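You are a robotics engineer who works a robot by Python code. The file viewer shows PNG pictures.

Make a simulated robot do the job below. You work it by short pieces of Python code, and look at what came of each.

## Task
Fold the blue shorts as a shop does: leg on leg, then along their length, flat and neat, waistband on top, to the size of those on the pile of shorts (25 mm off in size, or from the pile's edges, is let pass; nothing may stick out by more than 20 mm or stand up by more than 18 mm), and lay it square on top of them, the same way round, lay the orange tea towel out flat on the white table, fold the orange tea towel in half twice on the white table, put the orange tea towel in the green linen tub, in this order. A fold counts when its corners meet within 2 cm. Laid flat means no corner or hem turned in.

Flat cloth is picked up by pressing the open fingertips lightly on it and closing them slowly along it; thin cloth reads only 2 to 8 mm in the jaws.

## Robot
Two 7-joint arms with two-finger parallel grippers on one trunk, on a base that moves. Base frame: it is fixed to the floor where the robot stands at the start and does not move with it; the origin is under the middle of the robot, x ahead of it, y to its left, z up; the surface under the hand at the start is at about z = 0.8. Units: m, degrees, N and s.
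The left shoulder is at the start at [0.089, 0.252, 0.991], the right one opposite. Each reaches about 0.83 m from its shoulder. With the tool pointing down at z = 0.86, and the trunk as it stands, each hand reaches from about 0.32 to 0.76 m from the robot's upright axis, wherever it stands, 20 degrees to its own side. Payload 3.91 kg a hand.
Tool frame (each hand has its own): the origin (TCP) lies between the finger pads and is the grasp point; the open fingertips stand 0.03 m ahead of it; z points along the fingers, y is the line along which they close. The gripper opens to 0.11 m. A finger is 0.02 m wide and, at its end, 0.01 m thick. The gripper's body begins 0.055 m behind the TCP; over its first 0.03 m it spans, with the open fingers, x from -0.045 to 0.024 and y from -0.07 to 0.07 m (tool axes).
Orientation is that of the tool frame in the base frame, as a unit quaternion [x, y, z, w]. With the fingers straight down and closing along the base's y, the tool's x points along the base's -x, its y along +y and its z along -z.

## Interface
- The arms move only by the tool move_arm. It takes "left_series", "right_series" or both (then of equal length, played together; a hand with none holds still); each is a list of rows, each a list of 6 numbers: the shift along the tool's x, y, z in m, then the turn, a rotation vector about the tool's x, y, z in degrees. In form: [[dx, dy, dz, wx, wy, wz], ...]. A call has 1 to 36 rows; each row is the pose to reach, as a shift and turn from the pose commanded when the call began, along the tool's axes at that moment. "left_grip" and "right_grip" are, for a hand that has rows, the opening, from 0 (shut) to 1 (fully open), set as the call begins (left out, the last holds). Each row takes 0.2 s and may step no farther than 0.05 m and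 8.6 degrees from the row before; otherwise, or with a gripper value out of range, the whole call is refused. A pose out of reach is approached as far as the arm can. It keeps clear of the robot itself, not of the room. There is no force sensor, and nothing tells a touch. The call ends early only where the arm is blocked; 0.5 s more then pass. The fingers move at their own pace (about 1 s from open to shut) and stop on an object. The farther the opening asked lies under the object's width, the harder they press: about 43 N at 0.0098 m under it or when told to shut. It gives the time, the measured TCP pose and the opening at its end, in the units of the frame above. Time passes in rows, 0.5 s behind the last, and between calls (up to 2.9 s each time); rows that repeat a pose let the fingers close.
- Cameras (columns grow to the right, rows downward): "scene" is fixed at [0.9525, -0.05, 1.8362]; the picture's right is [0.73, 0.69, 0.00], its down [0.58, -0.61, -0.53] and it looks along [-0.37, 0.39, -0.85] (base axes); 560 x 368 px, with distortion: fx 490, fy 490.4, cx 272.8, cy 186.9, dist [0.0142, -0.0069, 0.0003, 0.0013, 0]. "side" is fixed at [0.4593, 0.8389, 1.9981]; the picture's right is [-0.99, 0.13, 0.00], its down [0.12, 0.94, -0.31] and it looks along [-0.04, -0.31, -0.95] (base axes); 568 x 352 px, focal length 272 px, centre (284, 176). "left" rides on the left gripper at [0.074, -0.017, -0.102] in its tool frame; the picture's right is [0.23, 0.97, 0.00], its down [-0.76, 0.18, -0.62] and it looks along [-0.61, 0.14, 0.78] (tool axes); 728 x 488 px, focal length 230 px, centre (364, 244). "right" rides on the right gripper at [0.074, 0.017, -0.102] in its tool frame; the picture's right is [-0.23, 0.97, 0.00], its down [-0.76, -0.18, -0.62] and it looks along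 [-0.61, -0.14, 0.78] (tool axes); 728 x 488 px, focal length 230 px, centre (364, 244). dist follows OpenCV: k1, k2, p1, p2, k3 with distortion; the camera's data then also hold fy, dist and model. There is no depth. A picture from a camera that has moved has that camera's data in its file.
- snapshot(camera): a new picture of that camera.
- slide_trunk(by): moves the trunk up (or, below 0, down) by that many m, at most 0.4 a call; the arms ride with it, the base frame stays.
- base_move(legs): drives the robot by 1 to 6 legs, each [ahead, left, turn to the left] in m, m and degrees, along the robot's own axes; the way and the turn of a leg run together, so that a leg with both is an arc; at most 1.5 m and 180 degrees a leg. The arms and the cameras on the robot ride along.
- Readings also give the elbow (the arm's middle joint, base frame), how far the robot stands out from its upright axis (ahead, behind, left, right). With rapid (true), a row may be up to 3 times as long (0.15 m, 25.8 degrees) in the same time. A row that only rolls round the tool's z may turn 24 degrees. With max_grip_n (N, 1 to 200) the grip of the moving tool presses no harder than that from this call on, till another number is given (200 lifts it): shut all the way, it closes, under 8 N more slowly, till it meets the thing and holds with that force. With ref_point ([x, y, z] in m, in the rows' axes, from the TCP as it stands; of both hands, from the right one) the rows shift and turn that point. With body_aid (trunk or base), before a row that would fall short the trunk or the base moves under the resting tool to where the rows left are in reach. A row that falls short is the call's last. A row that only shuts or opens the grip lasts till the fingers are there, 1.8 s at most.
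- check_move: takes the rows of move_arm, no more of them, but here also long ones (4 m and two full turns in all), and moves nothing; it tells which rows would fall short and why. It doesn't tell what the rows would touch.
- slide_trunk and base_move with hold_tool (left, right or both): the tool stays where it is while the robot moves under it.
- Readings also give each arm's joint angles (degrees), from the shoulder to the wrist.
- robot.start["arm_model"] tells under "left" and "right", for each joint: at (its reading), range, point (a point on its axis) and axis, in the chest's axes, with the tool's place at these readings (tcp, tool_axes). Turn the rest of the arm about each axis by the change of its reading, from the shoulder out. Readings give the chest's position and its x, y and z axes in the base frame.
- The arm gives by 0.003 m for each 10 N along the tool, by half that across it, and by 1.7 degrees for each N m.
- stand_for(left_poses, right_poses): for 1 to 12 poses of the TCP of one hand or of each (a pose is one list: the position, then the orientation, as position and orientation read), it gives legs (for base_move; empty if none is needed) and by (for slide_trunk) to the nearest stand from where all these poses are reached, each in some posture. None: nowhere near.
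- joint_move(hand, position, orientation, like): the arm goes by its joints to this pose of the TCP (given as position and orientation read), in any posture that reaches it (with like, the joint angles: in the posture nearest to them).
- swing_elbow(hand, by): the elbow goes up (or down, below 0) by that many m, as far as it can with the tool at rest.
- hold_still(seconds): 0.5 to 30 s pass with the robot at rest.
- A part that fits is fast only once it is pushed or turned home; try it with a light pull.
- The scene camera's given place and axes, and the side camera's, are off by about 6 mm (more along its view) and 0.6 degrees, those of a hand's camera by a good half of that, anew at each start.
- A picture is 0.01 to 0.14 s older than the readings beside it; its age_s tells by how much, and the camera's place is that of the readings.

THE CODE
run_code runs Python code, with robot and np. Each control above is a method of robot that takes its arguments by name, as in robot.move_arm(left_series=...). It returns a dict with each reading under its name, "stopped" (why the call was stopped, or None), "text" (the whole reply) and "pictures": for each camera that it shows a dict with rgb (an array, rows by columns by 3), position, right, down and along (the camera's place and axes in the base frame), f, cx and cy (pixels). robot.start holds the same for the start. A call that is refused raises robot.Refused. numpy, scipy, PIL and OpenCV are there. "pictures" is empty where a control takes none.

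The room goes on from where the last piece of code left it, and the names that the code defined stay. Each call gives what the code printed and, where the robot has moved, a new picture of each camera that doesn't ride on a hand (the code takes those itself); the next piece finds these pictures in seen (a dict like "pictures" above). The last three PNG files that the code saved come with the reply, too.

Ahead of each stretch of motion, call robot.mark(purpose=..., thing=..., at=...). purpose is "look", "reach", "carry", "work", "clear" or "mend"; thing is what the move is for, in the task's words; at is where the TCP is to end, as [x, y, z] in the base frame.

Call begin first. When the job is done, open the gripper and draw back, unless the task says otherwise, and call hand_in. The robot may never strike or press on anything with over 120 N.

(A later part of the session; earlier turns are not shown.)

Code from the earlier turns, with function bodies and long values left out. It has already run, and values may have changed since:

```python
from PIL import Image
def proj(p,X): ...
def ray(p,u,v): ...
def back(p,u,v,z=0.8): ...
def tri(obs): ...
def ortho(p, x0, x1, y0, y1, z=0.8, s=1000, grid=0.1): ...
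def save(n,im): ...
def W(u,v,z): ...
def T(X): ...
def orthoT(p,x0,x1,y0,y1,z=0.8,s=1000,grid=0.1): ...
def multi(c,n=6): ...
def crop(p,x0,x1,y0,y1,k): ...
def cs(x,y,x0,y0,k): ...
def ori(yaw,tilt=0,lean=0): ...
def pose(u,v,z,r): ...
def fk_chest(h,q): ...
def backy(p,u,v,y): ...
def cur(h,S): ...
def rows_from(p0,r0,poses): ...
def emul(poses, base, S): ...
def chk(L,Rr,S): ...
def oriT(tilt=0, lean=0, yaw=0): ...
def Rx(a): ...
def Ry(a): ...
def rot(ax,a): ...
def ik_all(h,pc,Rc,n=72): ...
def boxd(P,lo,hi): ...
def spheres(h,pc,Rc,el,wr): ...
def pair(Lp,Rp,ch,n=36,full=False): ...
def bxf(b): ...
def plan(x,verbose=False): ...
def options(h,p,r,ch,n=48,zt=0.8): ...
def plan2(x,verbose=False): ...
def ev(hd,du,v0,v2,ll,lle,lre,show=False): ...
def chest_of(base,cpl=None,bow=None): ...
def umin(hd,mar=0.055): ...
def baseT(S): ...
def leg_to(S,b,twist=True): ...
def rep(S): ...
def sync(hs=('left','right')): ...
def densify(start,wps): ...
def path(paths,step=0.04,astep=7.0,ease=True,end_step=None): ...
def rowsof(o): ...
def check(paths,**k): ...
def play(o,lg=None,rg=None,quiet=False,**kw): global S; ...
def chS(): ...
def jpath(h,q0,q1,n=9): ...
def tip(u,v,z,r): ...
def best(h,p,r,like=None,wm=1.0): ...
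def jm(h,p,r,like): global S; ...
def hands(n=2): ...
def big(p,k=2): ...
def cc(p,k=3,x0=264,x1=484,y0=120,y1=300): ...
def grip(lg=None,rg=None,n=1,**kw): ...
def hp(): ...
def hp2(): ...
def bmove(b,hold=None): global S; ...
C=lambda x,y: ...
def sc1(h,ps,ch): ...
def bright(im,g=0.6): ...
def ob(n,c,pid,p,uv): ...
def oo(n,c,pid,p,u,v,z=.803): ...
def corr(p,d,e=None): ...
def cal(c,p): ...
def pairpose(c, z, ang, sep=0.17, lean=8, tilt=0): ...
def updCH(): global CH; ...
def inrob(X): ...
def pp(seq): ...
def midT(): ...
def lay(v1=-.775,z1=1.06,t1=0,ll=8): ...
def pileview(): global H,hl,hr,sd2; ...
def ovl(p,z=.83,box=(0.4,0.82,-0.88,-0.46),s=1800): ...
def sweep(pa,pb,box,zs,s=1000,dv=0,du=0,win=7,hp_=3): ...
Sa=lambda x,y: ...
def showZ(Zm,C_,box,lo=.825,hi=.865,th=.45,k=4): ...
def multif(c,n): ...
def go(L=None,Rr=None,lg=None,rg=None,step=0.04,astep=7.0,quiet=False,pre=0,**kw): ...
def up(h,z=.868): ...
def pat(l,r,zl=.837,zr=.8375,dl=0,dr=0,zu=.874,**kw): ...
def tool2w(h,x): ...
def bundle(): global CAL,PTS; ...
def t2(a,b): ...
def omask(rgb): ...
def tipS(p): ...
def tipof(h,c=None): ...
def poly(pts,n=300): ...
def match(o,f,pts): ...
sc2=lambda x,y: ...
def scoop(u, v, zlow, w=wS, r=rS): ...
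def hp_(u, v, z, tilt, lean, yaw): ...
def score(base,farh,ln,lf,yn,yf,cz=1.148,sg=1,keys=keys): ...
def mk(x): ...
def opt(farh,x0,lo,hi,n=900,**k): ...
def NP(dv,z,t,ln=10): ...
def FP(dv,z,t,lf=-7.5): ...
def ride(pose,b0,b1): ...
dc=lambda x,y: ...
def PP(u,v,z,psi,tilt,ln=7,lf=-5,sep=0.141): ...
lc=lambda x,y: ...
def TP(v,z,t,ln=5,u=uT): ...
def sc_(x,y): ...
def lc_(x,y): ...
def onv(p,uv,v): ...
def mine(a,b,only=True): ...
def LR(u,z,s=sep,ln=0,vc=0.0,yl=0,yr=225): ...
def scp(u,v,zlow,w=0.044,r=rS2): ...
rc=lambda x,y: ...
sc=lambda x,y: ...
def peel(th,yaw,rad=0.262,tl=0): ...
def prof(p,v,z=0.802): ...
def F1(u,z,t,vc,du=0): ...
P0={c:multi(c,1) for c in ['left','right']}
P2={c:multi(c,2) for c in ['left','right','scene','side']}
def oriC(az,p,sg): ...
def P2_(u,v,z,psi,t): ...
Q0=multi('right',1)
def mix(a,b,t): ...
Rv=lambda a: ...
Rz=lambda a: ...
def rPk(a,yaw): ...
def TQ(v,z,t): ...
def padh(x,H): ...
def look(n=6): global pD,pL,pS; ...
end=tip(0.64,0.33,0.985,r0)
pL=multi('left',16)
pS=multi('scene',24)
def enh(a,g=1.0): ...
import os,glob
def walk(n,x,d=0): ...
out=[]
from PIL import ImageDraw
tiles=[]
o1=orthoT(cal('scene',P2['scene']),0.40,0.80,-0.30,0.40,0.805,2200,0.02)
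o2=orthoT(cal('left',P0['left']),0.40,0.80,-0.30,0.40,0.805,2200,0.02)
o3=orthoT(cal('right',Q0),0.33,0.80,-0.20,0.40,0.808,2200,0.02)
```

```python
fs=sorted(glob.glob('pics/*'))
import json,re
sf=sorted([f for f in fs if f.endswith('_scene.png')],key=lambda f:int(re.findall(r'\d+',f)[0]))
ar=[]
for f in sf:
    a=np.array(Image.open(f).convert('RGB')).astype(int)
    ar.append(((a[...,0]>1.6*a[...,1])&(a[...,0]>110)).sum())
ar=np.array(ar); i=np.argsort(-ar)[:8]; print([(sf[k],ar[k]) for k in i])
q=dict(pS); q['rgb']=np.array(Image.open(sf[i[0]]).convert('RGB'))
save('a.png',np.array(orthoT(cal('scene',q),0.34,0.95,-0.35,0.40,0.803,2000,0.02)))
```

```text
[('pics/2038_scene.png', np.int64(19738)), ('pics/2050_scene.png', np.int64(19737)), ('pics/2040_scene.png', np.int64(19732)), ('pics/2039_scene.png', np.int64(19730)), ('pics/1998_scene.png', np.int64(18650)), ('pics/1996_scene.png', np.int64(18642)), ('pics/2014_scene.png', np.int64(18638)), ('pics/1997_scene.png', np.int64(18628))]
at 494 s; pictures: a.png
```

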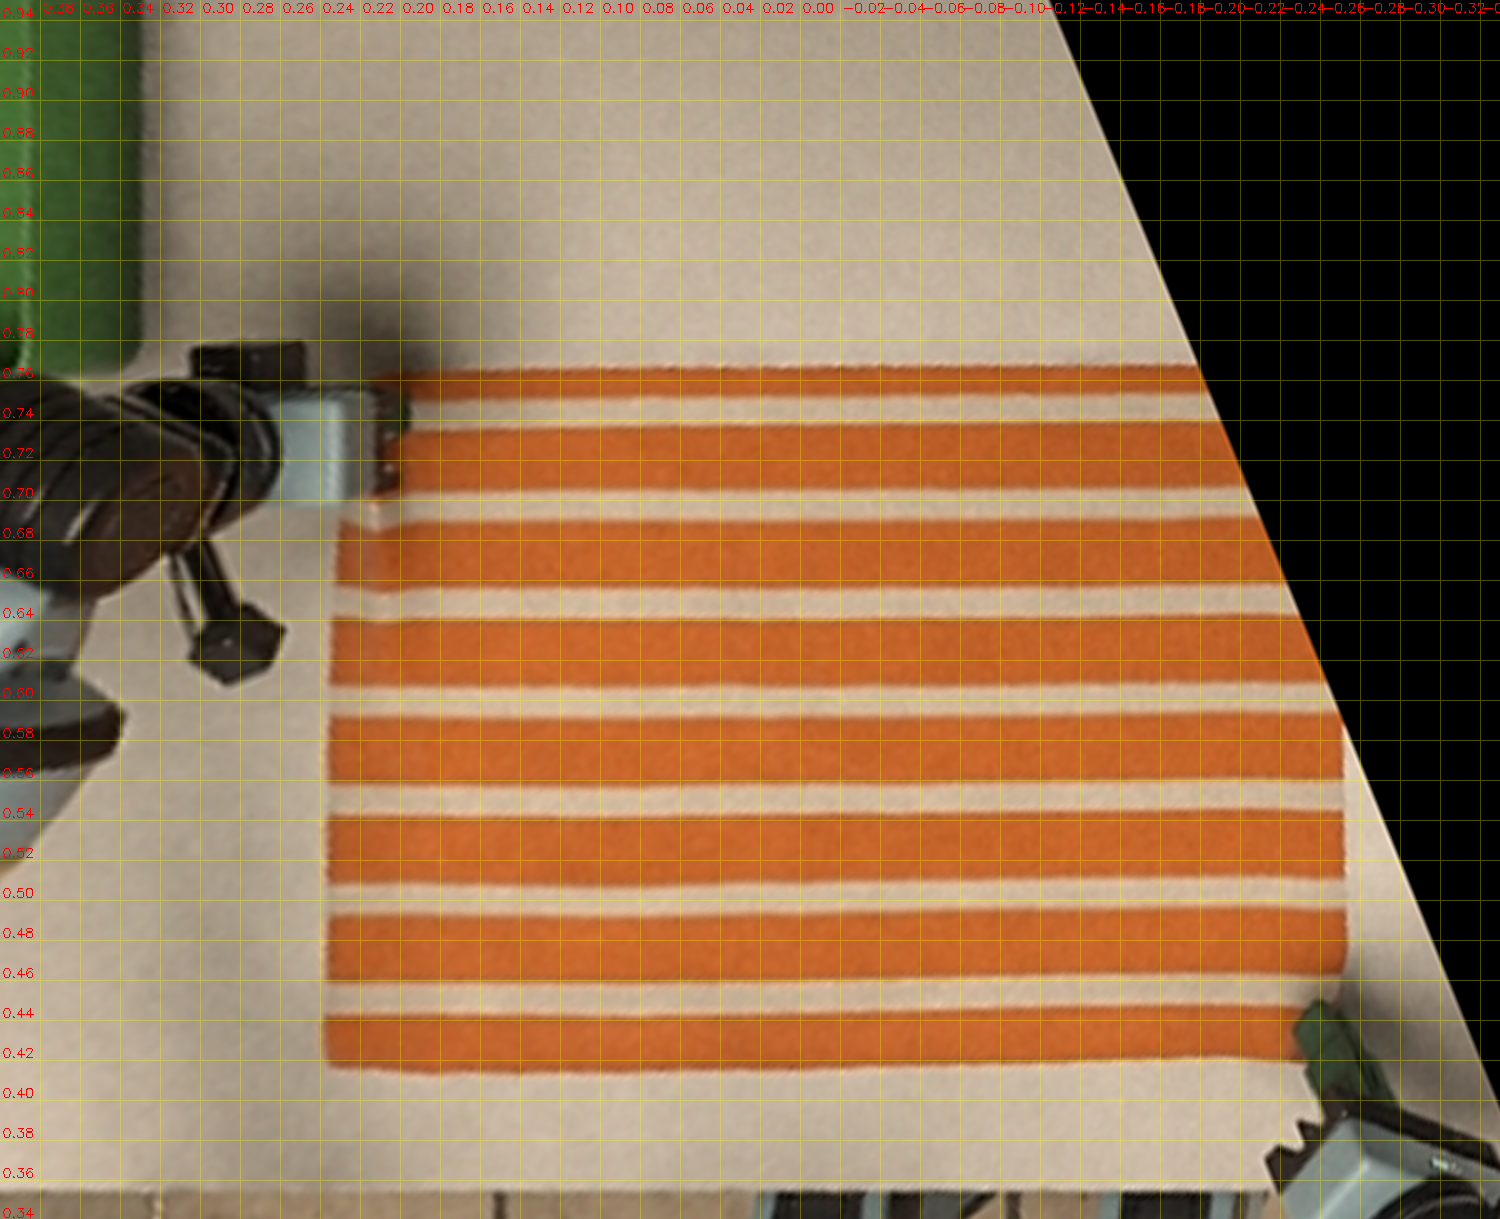

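```python
o1=np.array(orthoT(cal('scene',pS),0.775,0.995,0.375,0.45,0.809,5000,0.01))
o3=np.array(orthoT(cal('left',pL),0.775,0.995,0.375,0.45,0.809,5000,0.01))
pD=multi('side',16)
o2=np.array(orthoT(cal('side',pD),0.775,0.995,0.375,0.45,0.809,5000,0.01))
save('a.png',np.hstack([enh(o1),enh(o3),enh(o2)]))
```

```text
at 494 s; pictures: a.png
```

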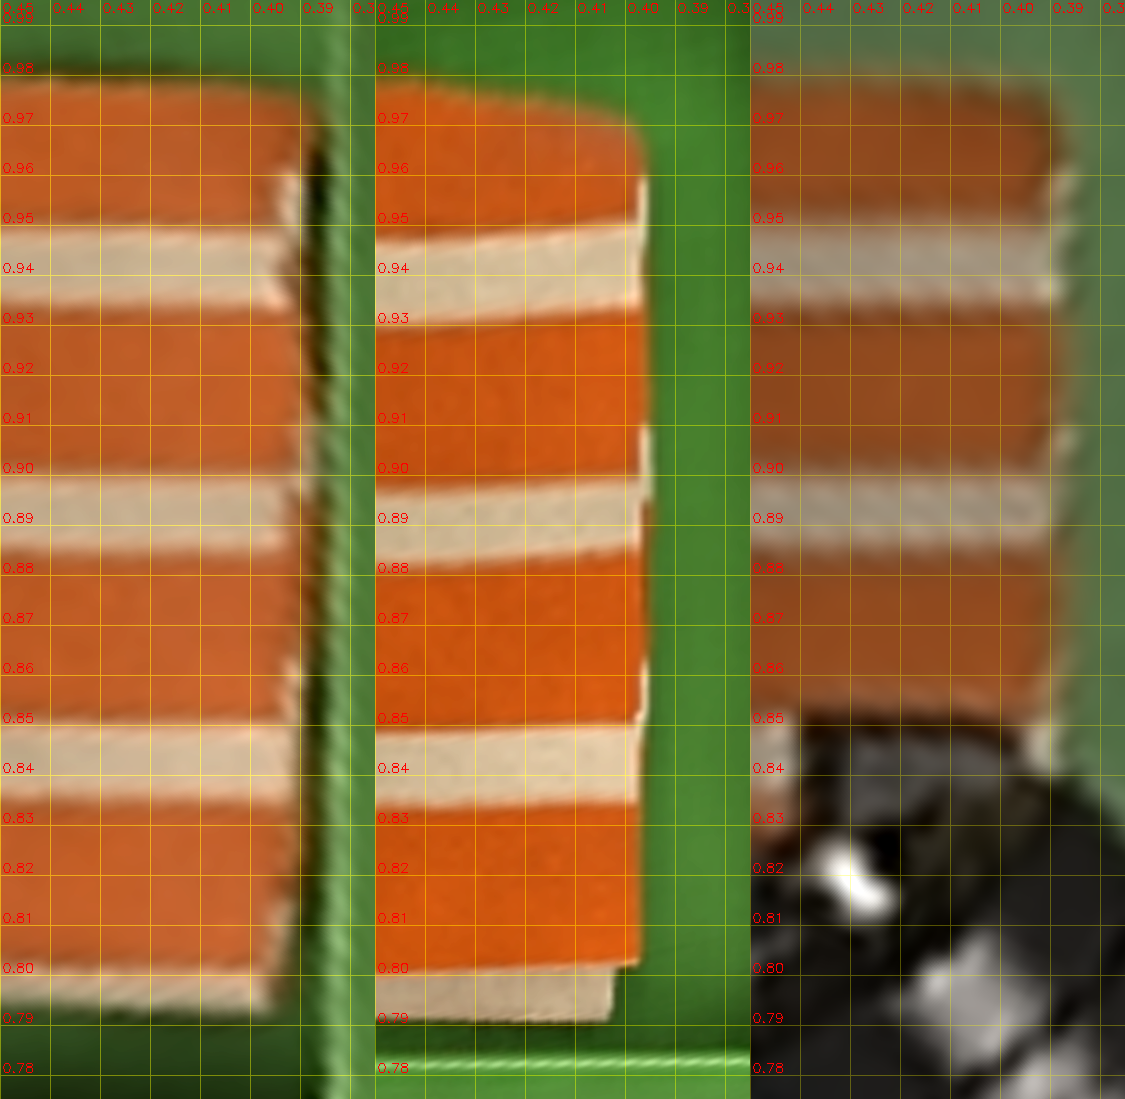

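```python
go(L=[end],step=0.04)
pS=multi('scene',12); pD=multi('side',16)
p0={c:dict(robot.start['pictures'][c]) for c in ('scene','side')}
save('a.png',np.hstack([big(p0['side'],2)[:,100:900],big(pD,2)[:,100:900]]))
o1=np.array(orthoT(cal('side',p0['side']),0.38,0.84,-0.88,-0.44,0.83,2000,0.02)); o2=np.array(orthoT(cal('side',pD),0.38,0.84,-0.88,-0.44,0.845,2000,0.02))
save('b.png',np.hstack([o1,o2]))
save('c.png',np.hstack([crop(p0['scene'],320,490,35,215,5),crop(pS,320,490,35,215,5)]))
```

```text
t 495.3 stopped None base [  0.178   0.221 -20.6  ]
left [0.6337 0.3303 1.0154] z-ax [ 0.17 -0.   -0.99] y-ax [0.03 1.   0.  ] w 0.1100 q [109.4, 61.0, -68.0, 134.4, 88.7, -104.1, 90.3] el [0.6  0.63 1.13]
right [ 0.5048 -0.214   0.9696] z-ax [-0.  0. -1.] y-ax [ 0.81 -0.58 -0.  ] w 0.0930 q [144.9, 55.7, -121.7, 113.7, -78.4, 76.9, -22.7] el [ 0.23 -0.35  1.22]
left joints allow a turn about the tool's z of: [260.0, -80.0] chest 1.1476
err mm {'left': array([-1.4,  0.3,  0.8])} 7 rows
at 495 s; pictures: scene, side, a.png, b.png, c.png
```

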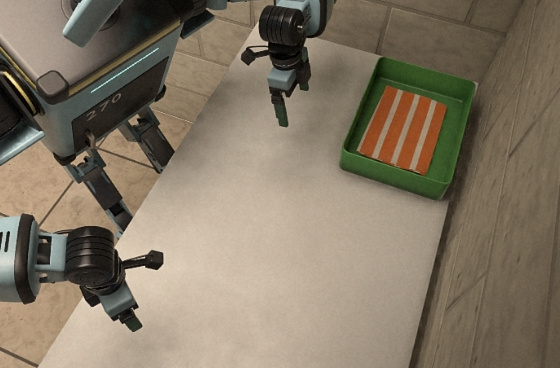

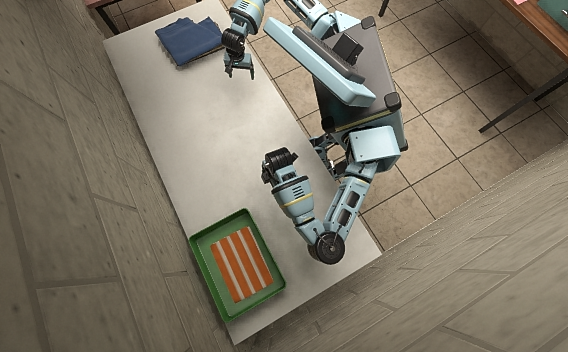

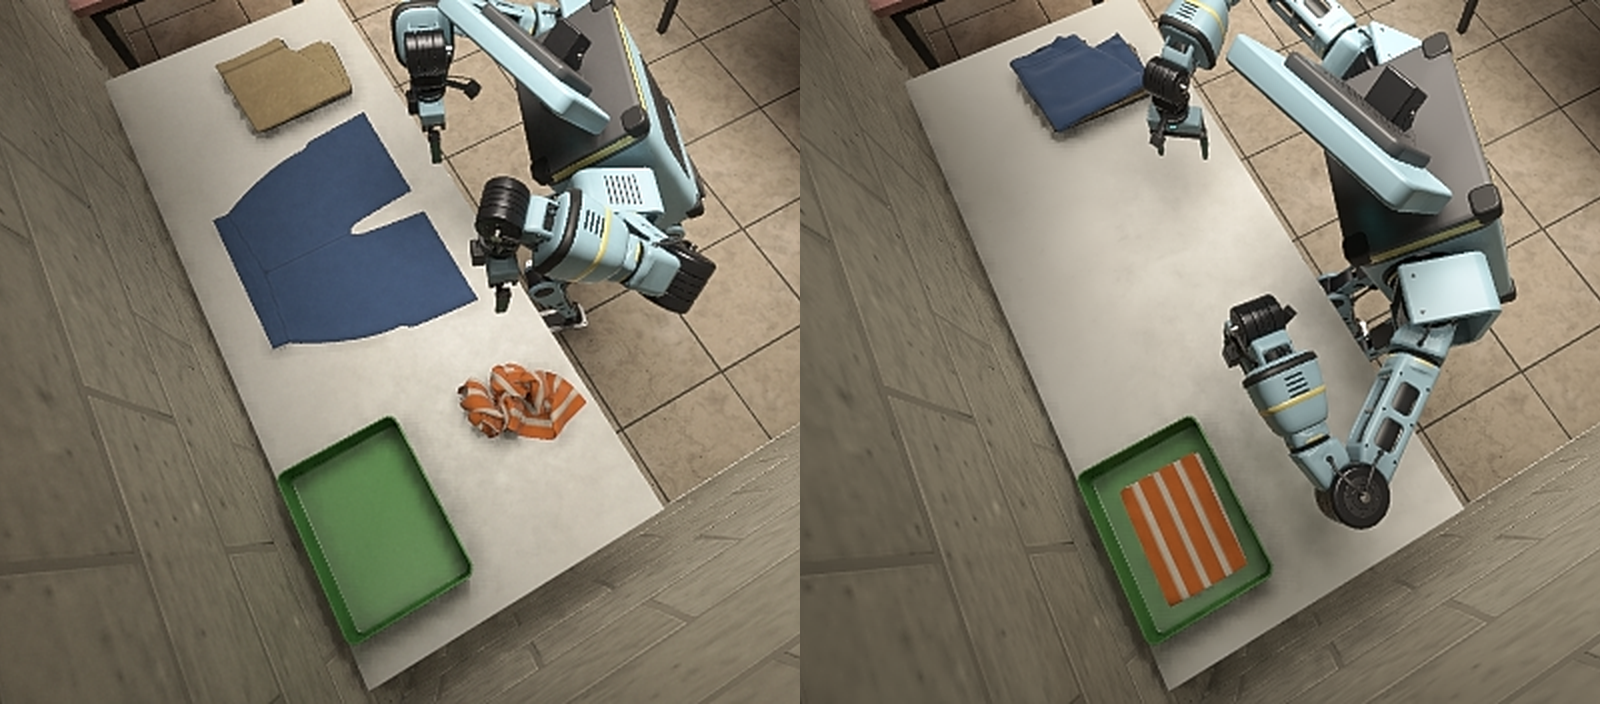

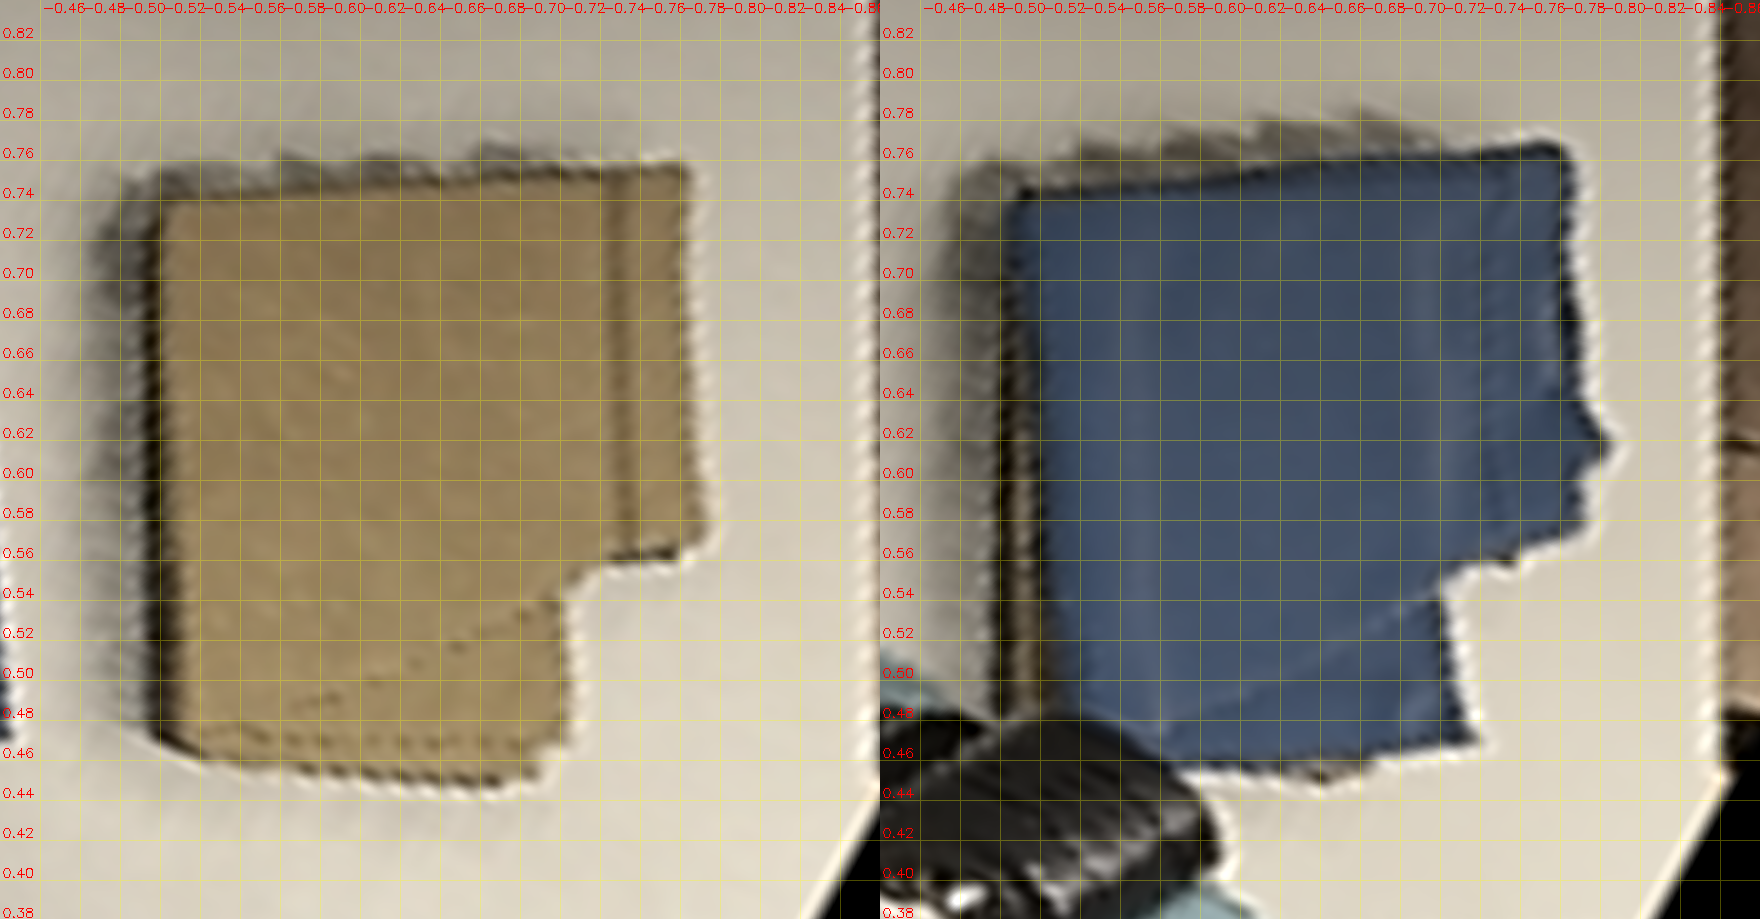

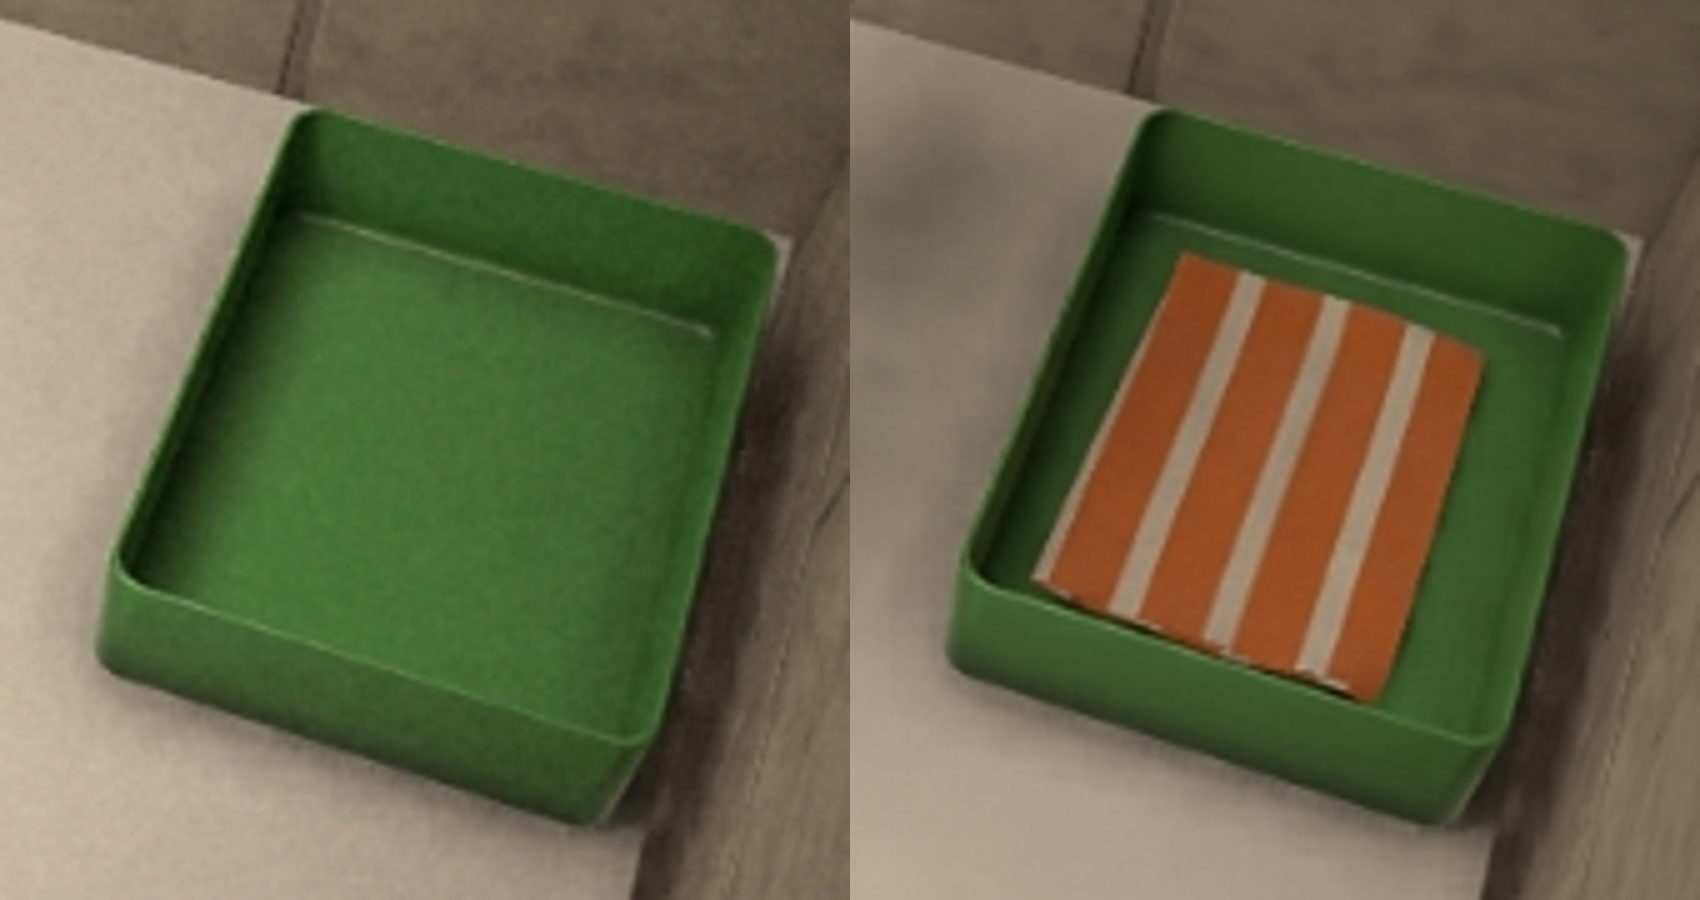

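Request:
hand_in()

```text
Handed in.
```

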